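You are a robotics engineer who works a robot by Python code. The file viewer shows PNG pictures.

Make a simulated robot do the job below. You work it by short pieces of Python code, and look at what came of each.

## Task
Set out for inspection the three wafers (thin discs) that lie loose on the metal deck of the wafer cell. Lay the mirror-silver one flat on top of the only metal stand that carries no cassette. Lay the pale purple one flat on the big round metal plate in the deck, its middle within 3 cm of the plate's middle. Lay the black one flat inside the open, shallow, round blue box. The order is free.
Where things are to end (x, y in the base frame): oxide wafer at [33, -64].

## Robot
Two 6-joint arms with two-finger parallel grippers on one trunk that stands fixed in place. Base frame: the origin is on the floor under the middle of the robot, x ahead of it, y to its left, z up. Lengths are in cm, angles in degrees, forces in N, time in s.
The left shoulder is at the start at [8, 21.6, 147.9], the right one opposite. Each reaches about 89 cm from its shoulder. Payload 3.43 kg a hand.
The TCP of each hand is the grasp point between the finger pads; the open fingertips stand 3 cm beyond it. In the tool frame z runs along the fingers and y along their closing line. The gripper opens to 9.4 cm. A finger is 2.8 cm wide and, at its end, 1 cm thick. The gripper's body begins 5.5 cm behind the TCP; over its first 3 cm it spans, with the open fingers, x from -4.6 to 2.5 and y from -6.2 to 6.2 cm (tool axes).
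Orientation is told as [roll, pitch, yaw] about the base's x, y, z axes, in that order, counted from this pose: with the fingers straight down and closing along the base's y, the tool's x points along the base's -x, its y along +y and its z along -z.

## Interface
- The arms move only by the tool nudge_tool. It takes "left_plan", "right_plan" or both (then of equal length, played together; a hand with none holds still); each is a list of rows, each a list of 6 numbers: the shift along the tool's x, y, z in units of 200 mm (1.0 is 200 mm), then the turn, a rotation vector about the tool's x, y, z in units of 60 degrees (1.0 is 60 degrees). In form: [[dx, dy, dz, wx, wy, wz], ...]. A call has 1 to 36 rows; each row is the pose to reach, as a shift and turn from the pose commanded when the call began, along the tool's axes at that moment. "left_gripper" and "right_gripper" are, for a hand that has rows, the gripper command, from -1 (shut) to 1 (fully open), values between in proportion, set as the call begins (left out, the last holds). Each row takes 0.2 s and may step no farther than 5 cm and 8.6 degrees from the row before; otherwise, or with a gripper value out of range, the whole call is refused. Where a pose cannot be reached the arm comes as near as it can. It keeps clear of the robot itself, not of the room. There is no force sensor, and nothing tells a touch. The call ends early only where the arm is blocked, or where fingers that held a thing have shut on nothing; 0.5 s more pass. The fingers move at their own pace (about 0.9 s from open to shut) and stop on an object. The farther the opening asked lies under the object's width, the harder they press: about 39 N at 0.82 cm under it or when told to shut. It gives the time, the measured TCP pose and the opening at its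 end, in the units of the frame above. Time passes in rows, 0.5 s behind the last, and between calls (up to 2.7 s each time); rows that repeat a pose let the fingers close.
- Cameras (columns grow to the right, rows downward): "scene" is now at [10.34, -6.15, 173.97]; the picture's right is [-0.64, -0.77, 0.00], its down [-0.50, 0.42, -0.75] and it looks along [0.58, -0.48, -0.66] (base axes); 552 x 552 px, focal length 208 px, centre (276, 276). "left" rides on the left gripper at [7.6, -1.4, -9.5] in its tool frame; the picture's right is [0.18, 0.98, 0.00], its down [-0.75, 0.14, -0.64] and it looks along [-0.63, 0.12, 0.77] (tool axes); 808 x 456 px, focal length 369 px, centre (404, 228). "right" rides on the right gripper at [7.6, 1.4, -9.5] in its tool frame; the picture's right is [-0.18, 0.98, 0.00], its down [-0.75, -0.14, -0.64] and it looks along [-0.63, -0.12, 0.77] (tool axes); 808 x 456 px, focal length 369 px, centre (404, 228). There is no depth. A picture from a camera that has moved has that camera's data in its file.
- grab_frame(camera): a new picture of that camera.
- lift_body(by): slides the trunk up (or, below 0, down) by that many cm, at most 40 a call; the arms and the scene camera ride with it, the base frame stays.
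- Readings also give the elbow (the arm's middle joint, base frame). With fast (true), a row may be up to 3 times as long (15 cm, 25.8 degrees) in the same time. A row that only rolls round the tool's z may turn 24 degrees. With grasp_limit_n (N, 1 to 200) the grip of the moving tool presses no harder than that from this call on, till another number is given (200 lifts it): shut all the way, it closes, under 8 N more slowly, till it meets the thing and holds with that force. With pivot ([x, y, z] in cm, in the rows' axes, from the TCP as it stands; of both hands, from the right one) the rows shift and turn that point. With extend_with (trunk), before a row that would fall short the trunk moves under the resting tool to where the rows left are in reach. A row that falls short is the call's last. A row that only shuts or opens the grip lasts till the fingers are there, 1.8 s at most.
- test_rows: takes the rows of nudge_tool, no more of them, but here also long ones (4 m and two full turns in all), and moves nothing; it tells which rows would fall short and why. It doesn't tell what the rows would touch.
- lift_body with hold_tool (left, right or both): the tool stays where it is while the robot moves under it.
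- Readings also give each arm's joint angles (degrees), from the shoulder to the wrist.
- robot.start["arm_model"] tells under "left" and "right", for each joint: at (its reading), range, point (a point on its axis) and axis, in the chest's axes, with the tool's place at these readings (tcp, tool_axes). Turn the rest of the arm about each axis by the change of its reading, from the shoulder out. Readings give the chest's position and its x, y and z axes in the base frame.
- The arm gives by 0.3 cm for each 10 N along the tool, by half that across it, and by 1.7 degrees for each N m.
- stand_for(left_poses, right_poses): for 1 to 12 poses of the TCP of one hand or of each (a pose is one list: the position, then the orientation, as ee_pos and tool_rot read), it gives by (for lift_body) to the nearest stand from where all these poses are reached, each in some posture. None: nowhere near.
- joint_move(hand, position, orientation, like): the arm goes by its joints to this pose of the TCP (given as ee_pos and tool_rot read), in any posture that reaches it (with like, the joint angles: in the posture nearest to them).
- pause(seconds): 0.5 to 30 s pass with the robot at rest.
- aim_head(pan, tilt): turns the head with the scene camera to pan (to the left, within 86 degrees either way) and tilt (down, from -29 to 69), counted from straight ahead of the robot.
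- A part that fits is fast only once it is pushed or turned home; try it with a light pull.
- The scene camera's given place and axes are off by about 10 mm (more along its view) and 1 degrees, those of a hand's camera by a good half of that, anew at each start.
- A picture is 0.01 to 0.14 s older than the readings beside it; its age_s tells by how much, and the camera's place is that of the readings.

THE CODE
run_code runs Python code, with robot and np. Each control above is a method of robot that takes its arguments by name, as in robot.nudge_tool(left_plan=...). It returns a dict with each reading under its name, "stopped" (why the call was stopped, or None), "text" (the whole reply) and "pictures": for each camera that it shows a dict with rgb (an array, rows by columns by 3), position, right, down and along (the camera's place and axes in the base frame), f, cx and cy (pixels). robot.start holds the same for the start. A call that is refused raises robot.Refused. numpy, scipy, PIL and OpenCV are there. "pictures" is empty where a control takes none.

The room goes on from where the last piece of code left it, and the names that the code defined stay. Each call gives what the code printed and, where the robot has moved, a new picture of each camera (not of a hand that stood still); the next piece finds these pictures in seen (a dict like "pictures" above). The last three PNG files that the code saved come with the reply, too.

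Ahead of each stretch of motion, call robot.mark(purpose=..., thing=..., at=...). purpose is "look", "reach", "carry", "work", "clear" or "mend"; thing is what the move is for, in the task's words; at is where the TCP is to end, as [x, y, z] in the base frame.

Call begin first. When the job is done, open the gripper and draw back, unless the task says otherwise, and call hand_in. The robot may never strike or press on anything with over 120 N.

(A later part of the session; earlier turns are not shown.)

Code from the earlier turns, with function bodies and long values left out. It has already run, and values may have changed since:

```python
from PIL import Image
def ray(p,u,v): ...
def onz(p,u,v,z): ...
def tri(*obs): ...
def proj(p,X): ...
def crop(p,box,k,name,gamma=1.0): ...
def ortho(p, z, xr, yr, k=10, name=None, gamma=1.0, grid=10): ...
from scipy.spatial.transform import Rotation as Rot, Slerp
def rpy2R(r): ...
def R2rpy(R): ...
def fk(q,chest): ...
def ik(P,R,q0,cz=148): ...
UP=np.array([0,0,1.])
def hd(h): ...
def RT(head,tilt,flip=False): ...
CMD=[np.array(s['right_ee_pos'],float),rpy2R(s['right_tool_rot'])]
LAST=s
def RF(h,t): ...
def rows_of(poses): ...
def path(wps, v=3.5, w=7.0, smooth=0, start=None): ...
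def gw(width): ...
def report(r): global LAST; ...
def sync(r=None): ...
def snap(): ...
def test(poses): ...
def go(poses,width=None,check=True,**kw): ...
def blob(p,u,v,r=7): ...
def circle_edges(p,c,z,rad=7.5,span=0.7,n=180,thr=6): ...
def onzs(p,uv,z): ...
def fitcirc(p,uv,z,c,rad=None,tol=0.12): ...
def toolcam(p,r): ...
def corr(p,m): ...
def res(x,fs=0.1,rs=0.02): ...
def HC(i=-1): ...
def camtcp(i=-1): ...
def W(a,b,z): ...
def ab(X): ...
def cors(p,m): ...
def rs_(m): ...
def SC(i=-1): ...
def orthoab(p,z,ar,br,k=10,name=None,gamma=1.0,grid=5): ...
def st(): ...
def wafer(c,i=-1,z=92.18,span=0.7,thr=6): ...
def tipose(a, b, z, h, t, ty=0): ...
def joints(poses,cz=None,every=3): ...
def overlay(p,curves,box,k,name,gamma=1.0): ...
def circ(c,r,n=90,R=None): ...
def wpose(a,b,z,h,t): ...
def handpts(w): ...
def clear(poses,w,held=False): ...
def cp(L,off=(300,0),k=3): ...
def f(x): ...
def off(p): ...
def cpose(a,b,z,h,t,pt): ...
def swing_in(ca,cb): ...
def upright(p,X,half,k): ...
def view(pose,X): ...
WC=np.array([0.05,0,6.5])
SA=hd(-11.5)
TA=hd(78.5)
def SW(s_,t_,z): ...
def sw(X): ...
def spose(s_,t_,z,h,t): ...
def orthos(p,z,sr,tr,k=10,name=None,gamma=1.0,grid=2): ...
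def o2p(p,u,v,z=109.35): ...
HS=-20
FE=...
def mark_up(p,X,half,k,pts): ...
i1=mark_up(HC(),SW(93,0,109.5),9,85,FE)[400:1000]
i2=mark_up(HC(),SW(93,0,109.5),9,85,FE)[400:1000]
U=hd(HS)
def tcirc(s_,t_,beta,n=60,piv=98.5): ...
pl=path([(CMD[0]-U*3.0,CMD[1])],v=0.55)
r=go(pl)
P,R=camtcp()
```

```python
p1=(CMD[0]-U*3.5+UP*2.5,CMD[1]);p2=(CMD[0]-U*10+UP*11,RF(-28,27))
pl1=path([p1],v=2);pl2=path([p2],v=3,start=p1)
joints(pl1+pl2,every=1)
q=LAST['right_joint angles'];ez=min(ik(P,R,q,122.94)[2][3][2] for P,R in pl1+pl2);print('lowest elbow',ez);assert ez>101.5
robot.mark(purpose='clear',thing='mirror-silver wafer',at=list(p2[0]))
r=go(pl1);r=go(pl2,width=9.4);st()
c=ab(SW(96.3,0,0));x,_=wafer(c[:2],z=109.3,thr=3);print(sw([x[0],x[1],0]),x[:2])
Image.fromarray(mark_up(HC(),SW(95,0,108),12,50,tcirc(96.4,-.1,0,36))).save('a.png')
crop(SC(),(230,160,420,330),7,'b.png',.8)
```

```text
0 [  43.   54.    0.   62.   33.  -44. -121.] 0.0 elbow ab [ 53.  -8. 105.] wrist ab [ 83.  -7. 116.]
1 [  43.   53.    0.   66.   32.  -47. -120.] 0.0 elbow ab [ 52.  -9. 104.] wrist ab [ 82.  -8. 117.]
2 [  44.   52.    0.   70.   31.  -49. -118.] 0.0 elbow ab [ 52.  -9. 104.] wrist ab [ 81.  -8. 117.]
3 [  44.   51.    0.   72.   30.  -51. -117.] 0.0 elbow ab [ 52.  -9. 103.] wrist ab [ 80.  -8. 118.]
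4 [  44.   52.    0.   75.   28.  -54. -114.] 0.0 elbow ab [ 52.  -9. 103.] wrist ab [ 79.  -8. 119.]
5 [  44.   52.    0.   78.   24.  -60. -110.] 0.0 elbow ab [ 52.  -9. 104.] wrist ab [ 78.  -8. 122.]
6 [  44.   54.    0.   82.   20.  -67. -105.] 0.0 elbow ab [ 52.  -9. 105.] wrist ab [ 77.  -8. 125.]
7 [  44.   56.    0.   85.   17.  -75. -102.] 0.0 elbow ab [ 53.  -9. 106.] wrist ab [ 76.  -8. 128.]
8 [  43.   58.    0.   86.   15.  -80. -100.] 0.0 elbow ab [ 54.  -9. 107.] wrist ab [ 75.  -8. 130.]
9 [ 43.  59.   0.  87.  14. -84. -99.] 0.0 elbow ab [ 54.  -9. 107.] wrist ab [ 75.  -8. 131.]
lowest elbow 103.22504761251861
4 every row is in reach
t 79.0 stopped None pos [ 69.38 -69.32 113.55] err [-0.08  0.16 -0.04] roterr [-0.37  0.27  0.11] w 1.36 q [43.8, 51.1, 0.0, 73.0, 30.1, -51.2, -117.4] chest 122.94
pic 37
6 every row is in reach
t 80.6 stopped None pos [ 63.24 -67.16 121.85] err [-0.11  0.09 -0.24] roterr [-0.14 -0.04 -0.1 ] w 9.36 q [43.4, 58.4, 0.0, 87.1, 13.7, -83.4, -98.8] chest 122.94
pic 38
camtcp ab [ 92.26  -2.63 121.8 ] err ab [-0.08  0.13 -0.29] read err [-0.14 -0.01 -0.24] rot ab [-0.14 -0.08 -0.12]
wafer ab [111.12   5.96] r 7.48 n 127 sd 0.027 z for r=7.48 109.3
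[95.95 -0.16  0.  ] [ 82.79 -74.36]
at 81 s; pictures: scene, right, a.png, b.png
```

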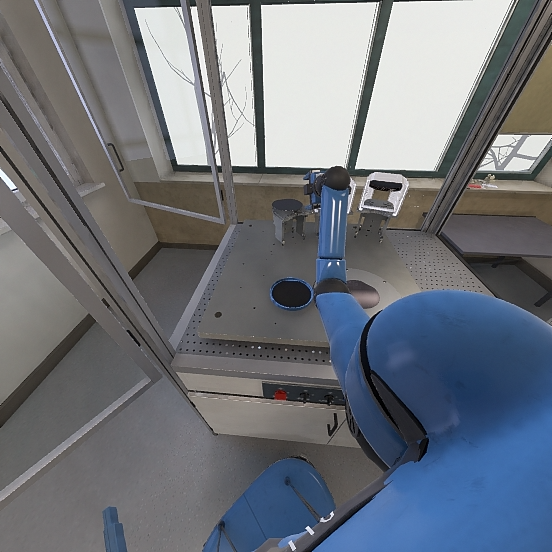

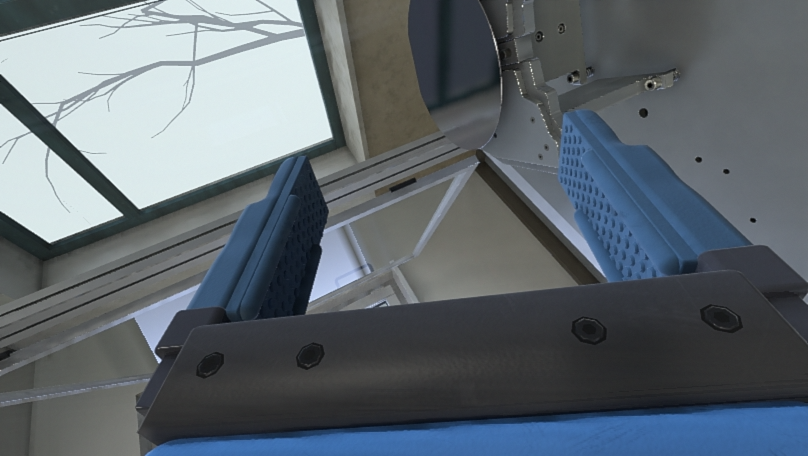

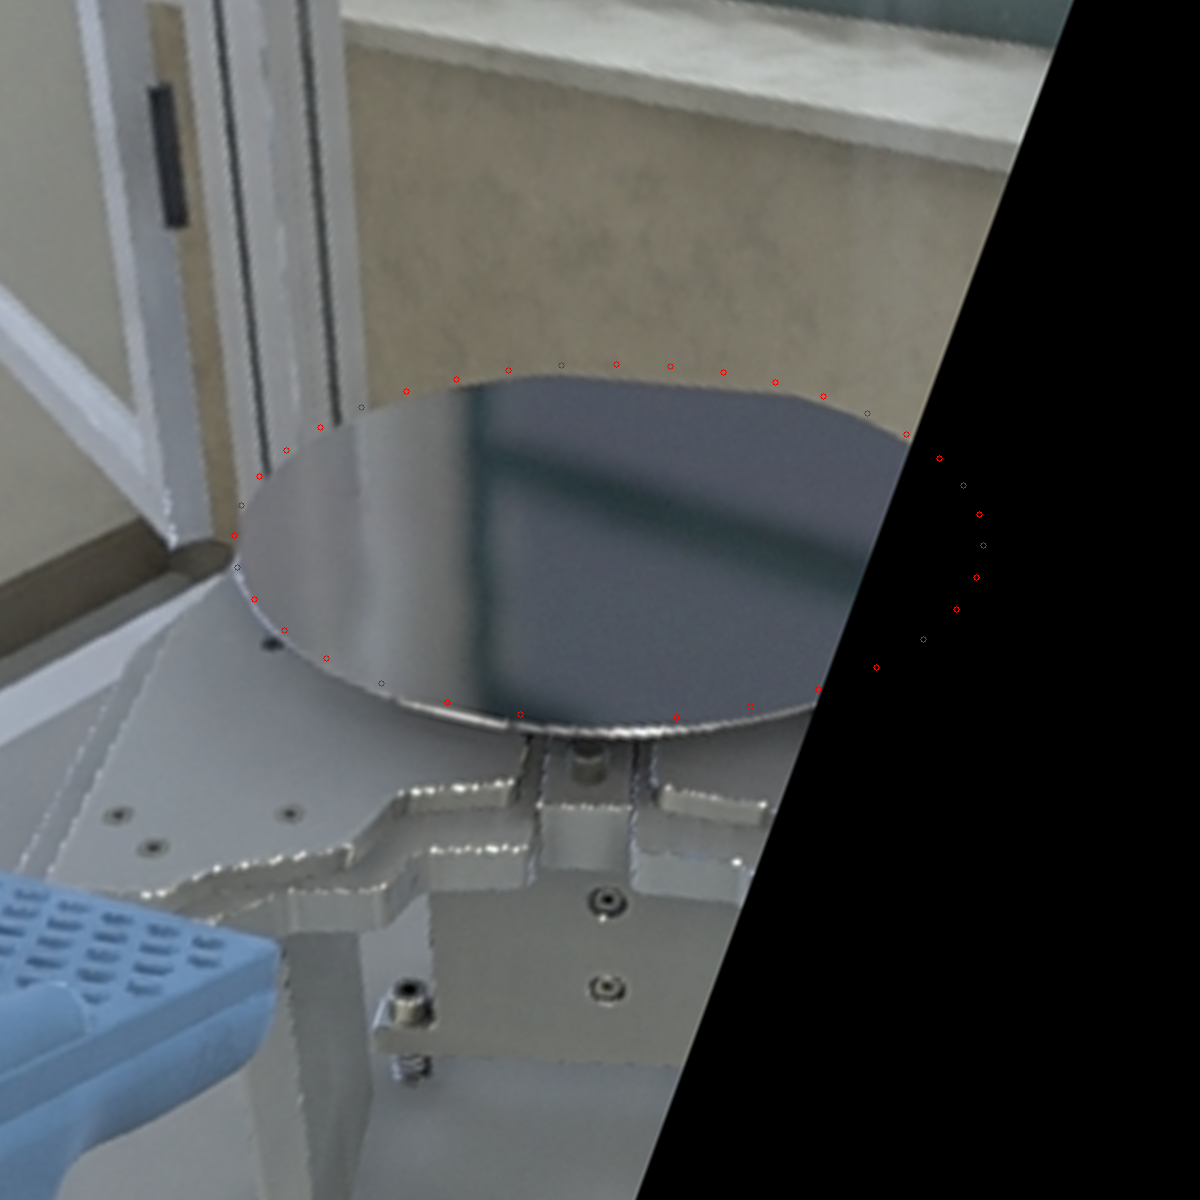

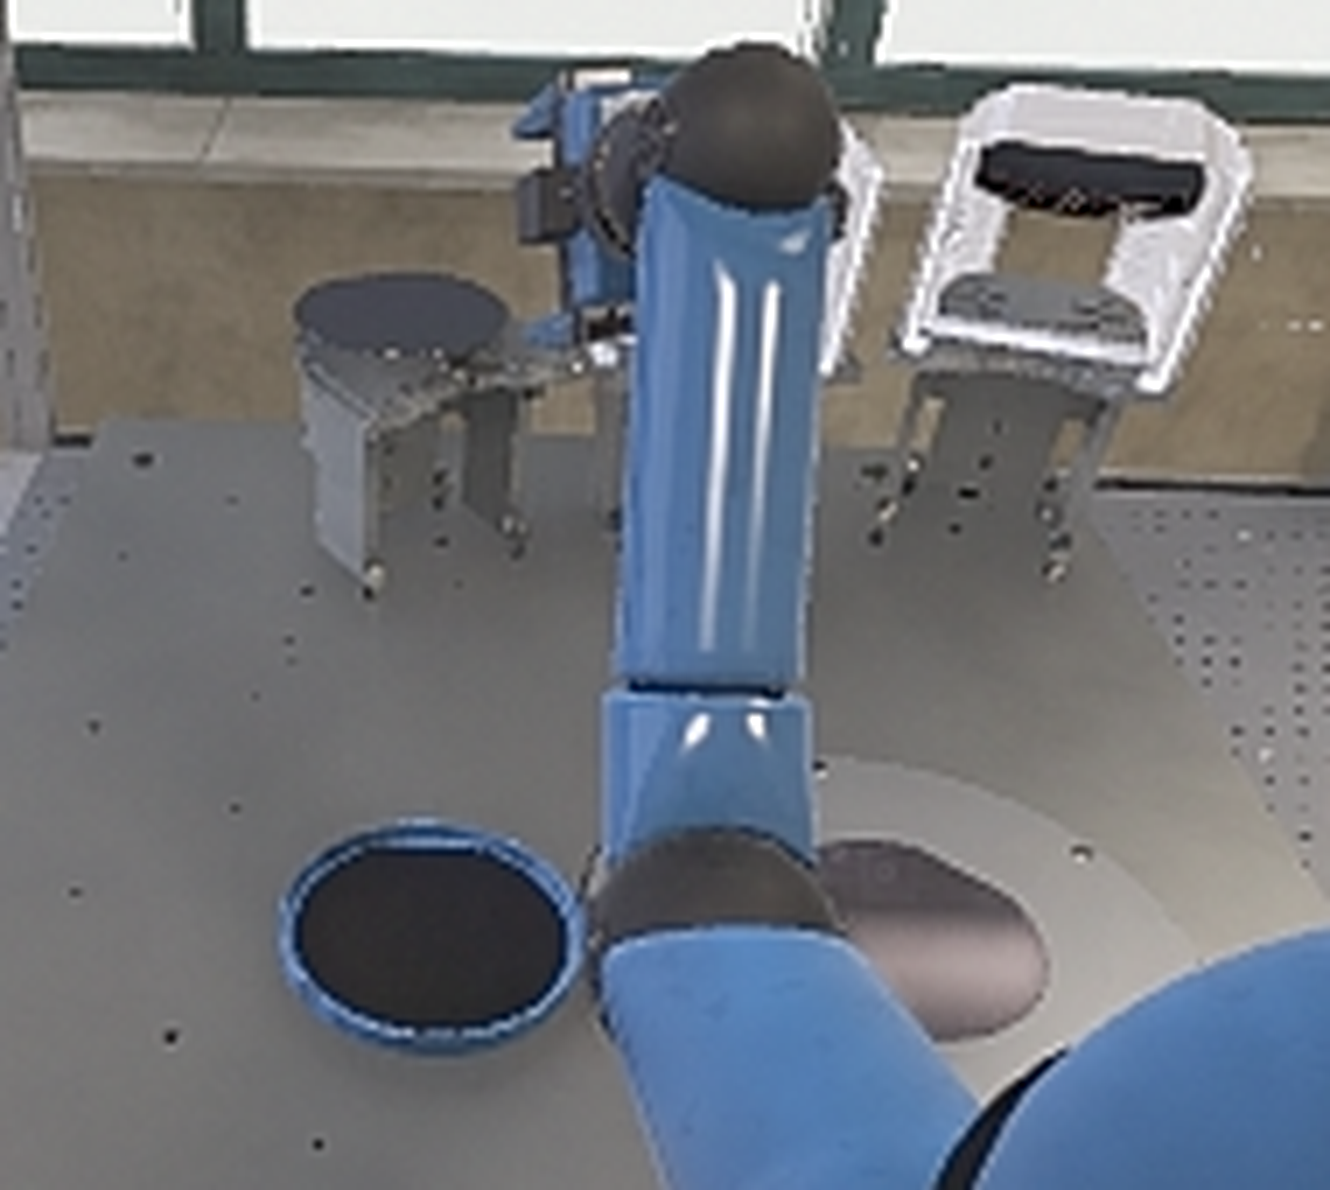

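```python
snap();x2,_=wafer(c[:2],z=109.3,thr=3);print('silver shift',x2[:2]-x[:2])
for i in(24,27,28):
    p=SC(i);c3=W(69.6,-23.3,0)[:2]
    uv=circle_edges(p,c3,92.75,7.5,span=1.2,thr=3);w_,uv,sd=fitcirc(p,uv,92.75,c3,tol=.25)
    c4=W(68.4,-22.4,0)[:2];uv=circle_edges(p,c4,92.7,16.1,span=1.0,n=360,thr=3);p_,uv,sd=fitcirc(p,uv,92.7,c4,tol=.3)
    print(i,'purple',w_,'plate',p_,'off',np.linalg.norm(w_[:2]-p_[:2]).round(2),'from given',np.linalg.norm(w_[:2]-[33,-64]).round(2))
orthoab(SC(),92.7,(48,90),(-42,14),22,'c.png',.9);
```

```text
pic 39
wafer ab [111.12   5.96] r 7.478 n 125 sd 0.028 z for r=7.48 109.3
silver shift [-0. -0.]
24 purple [ 32.6  -65.45   7.41] plate [ 32.36 -64.13  16.08] off 1.34 from given 1.51
27 purple [ 32.4  -65.53   7.44] plate [ 32.14 -64.12  16.1 ] off 1.43 from given 1.65
28 purple [ 32.39 -65.53   7.44] plate [ 32.12 -64.11  16.09] off 1.45 from given 1.65
at 81 s; pictures: c.png
```

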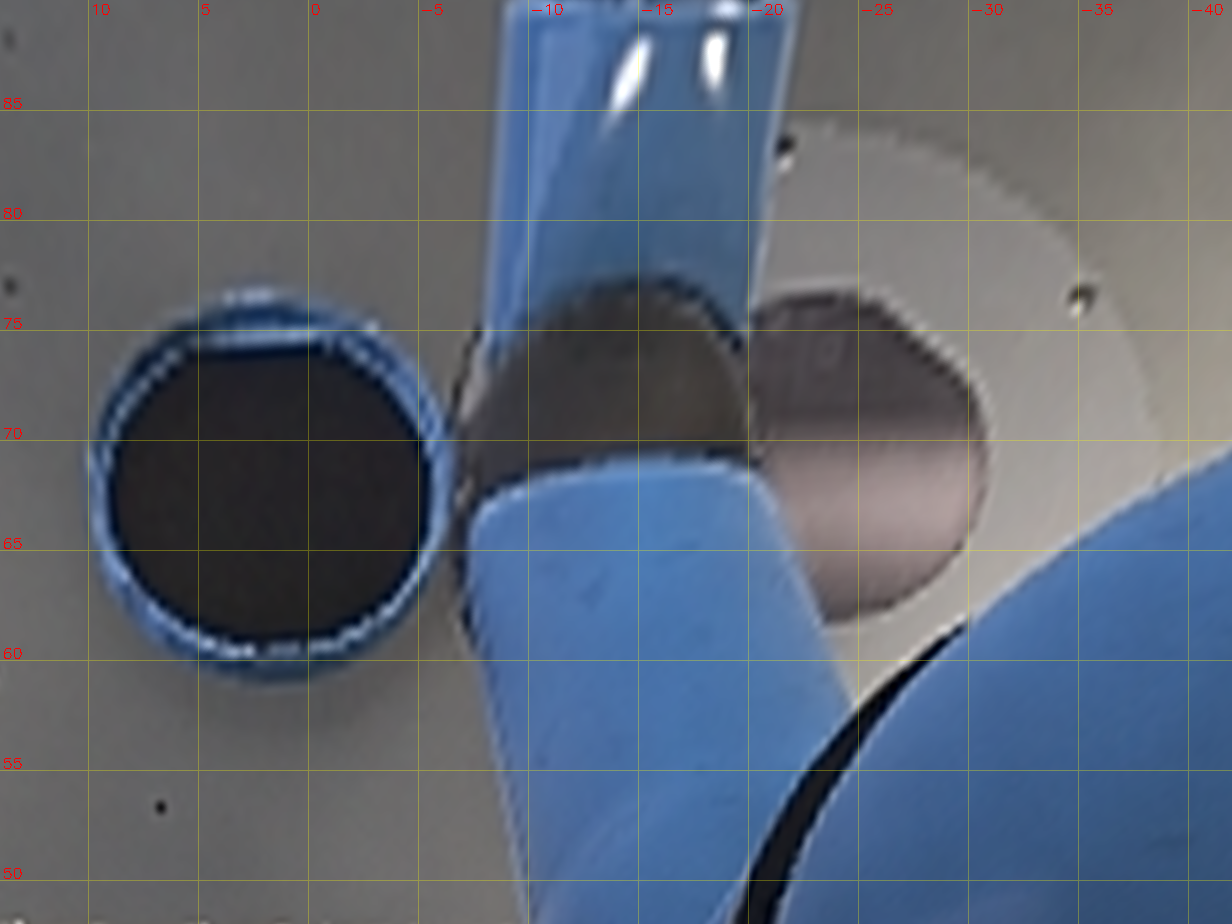

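Request:
hand_in()

```text
Handed in.
```

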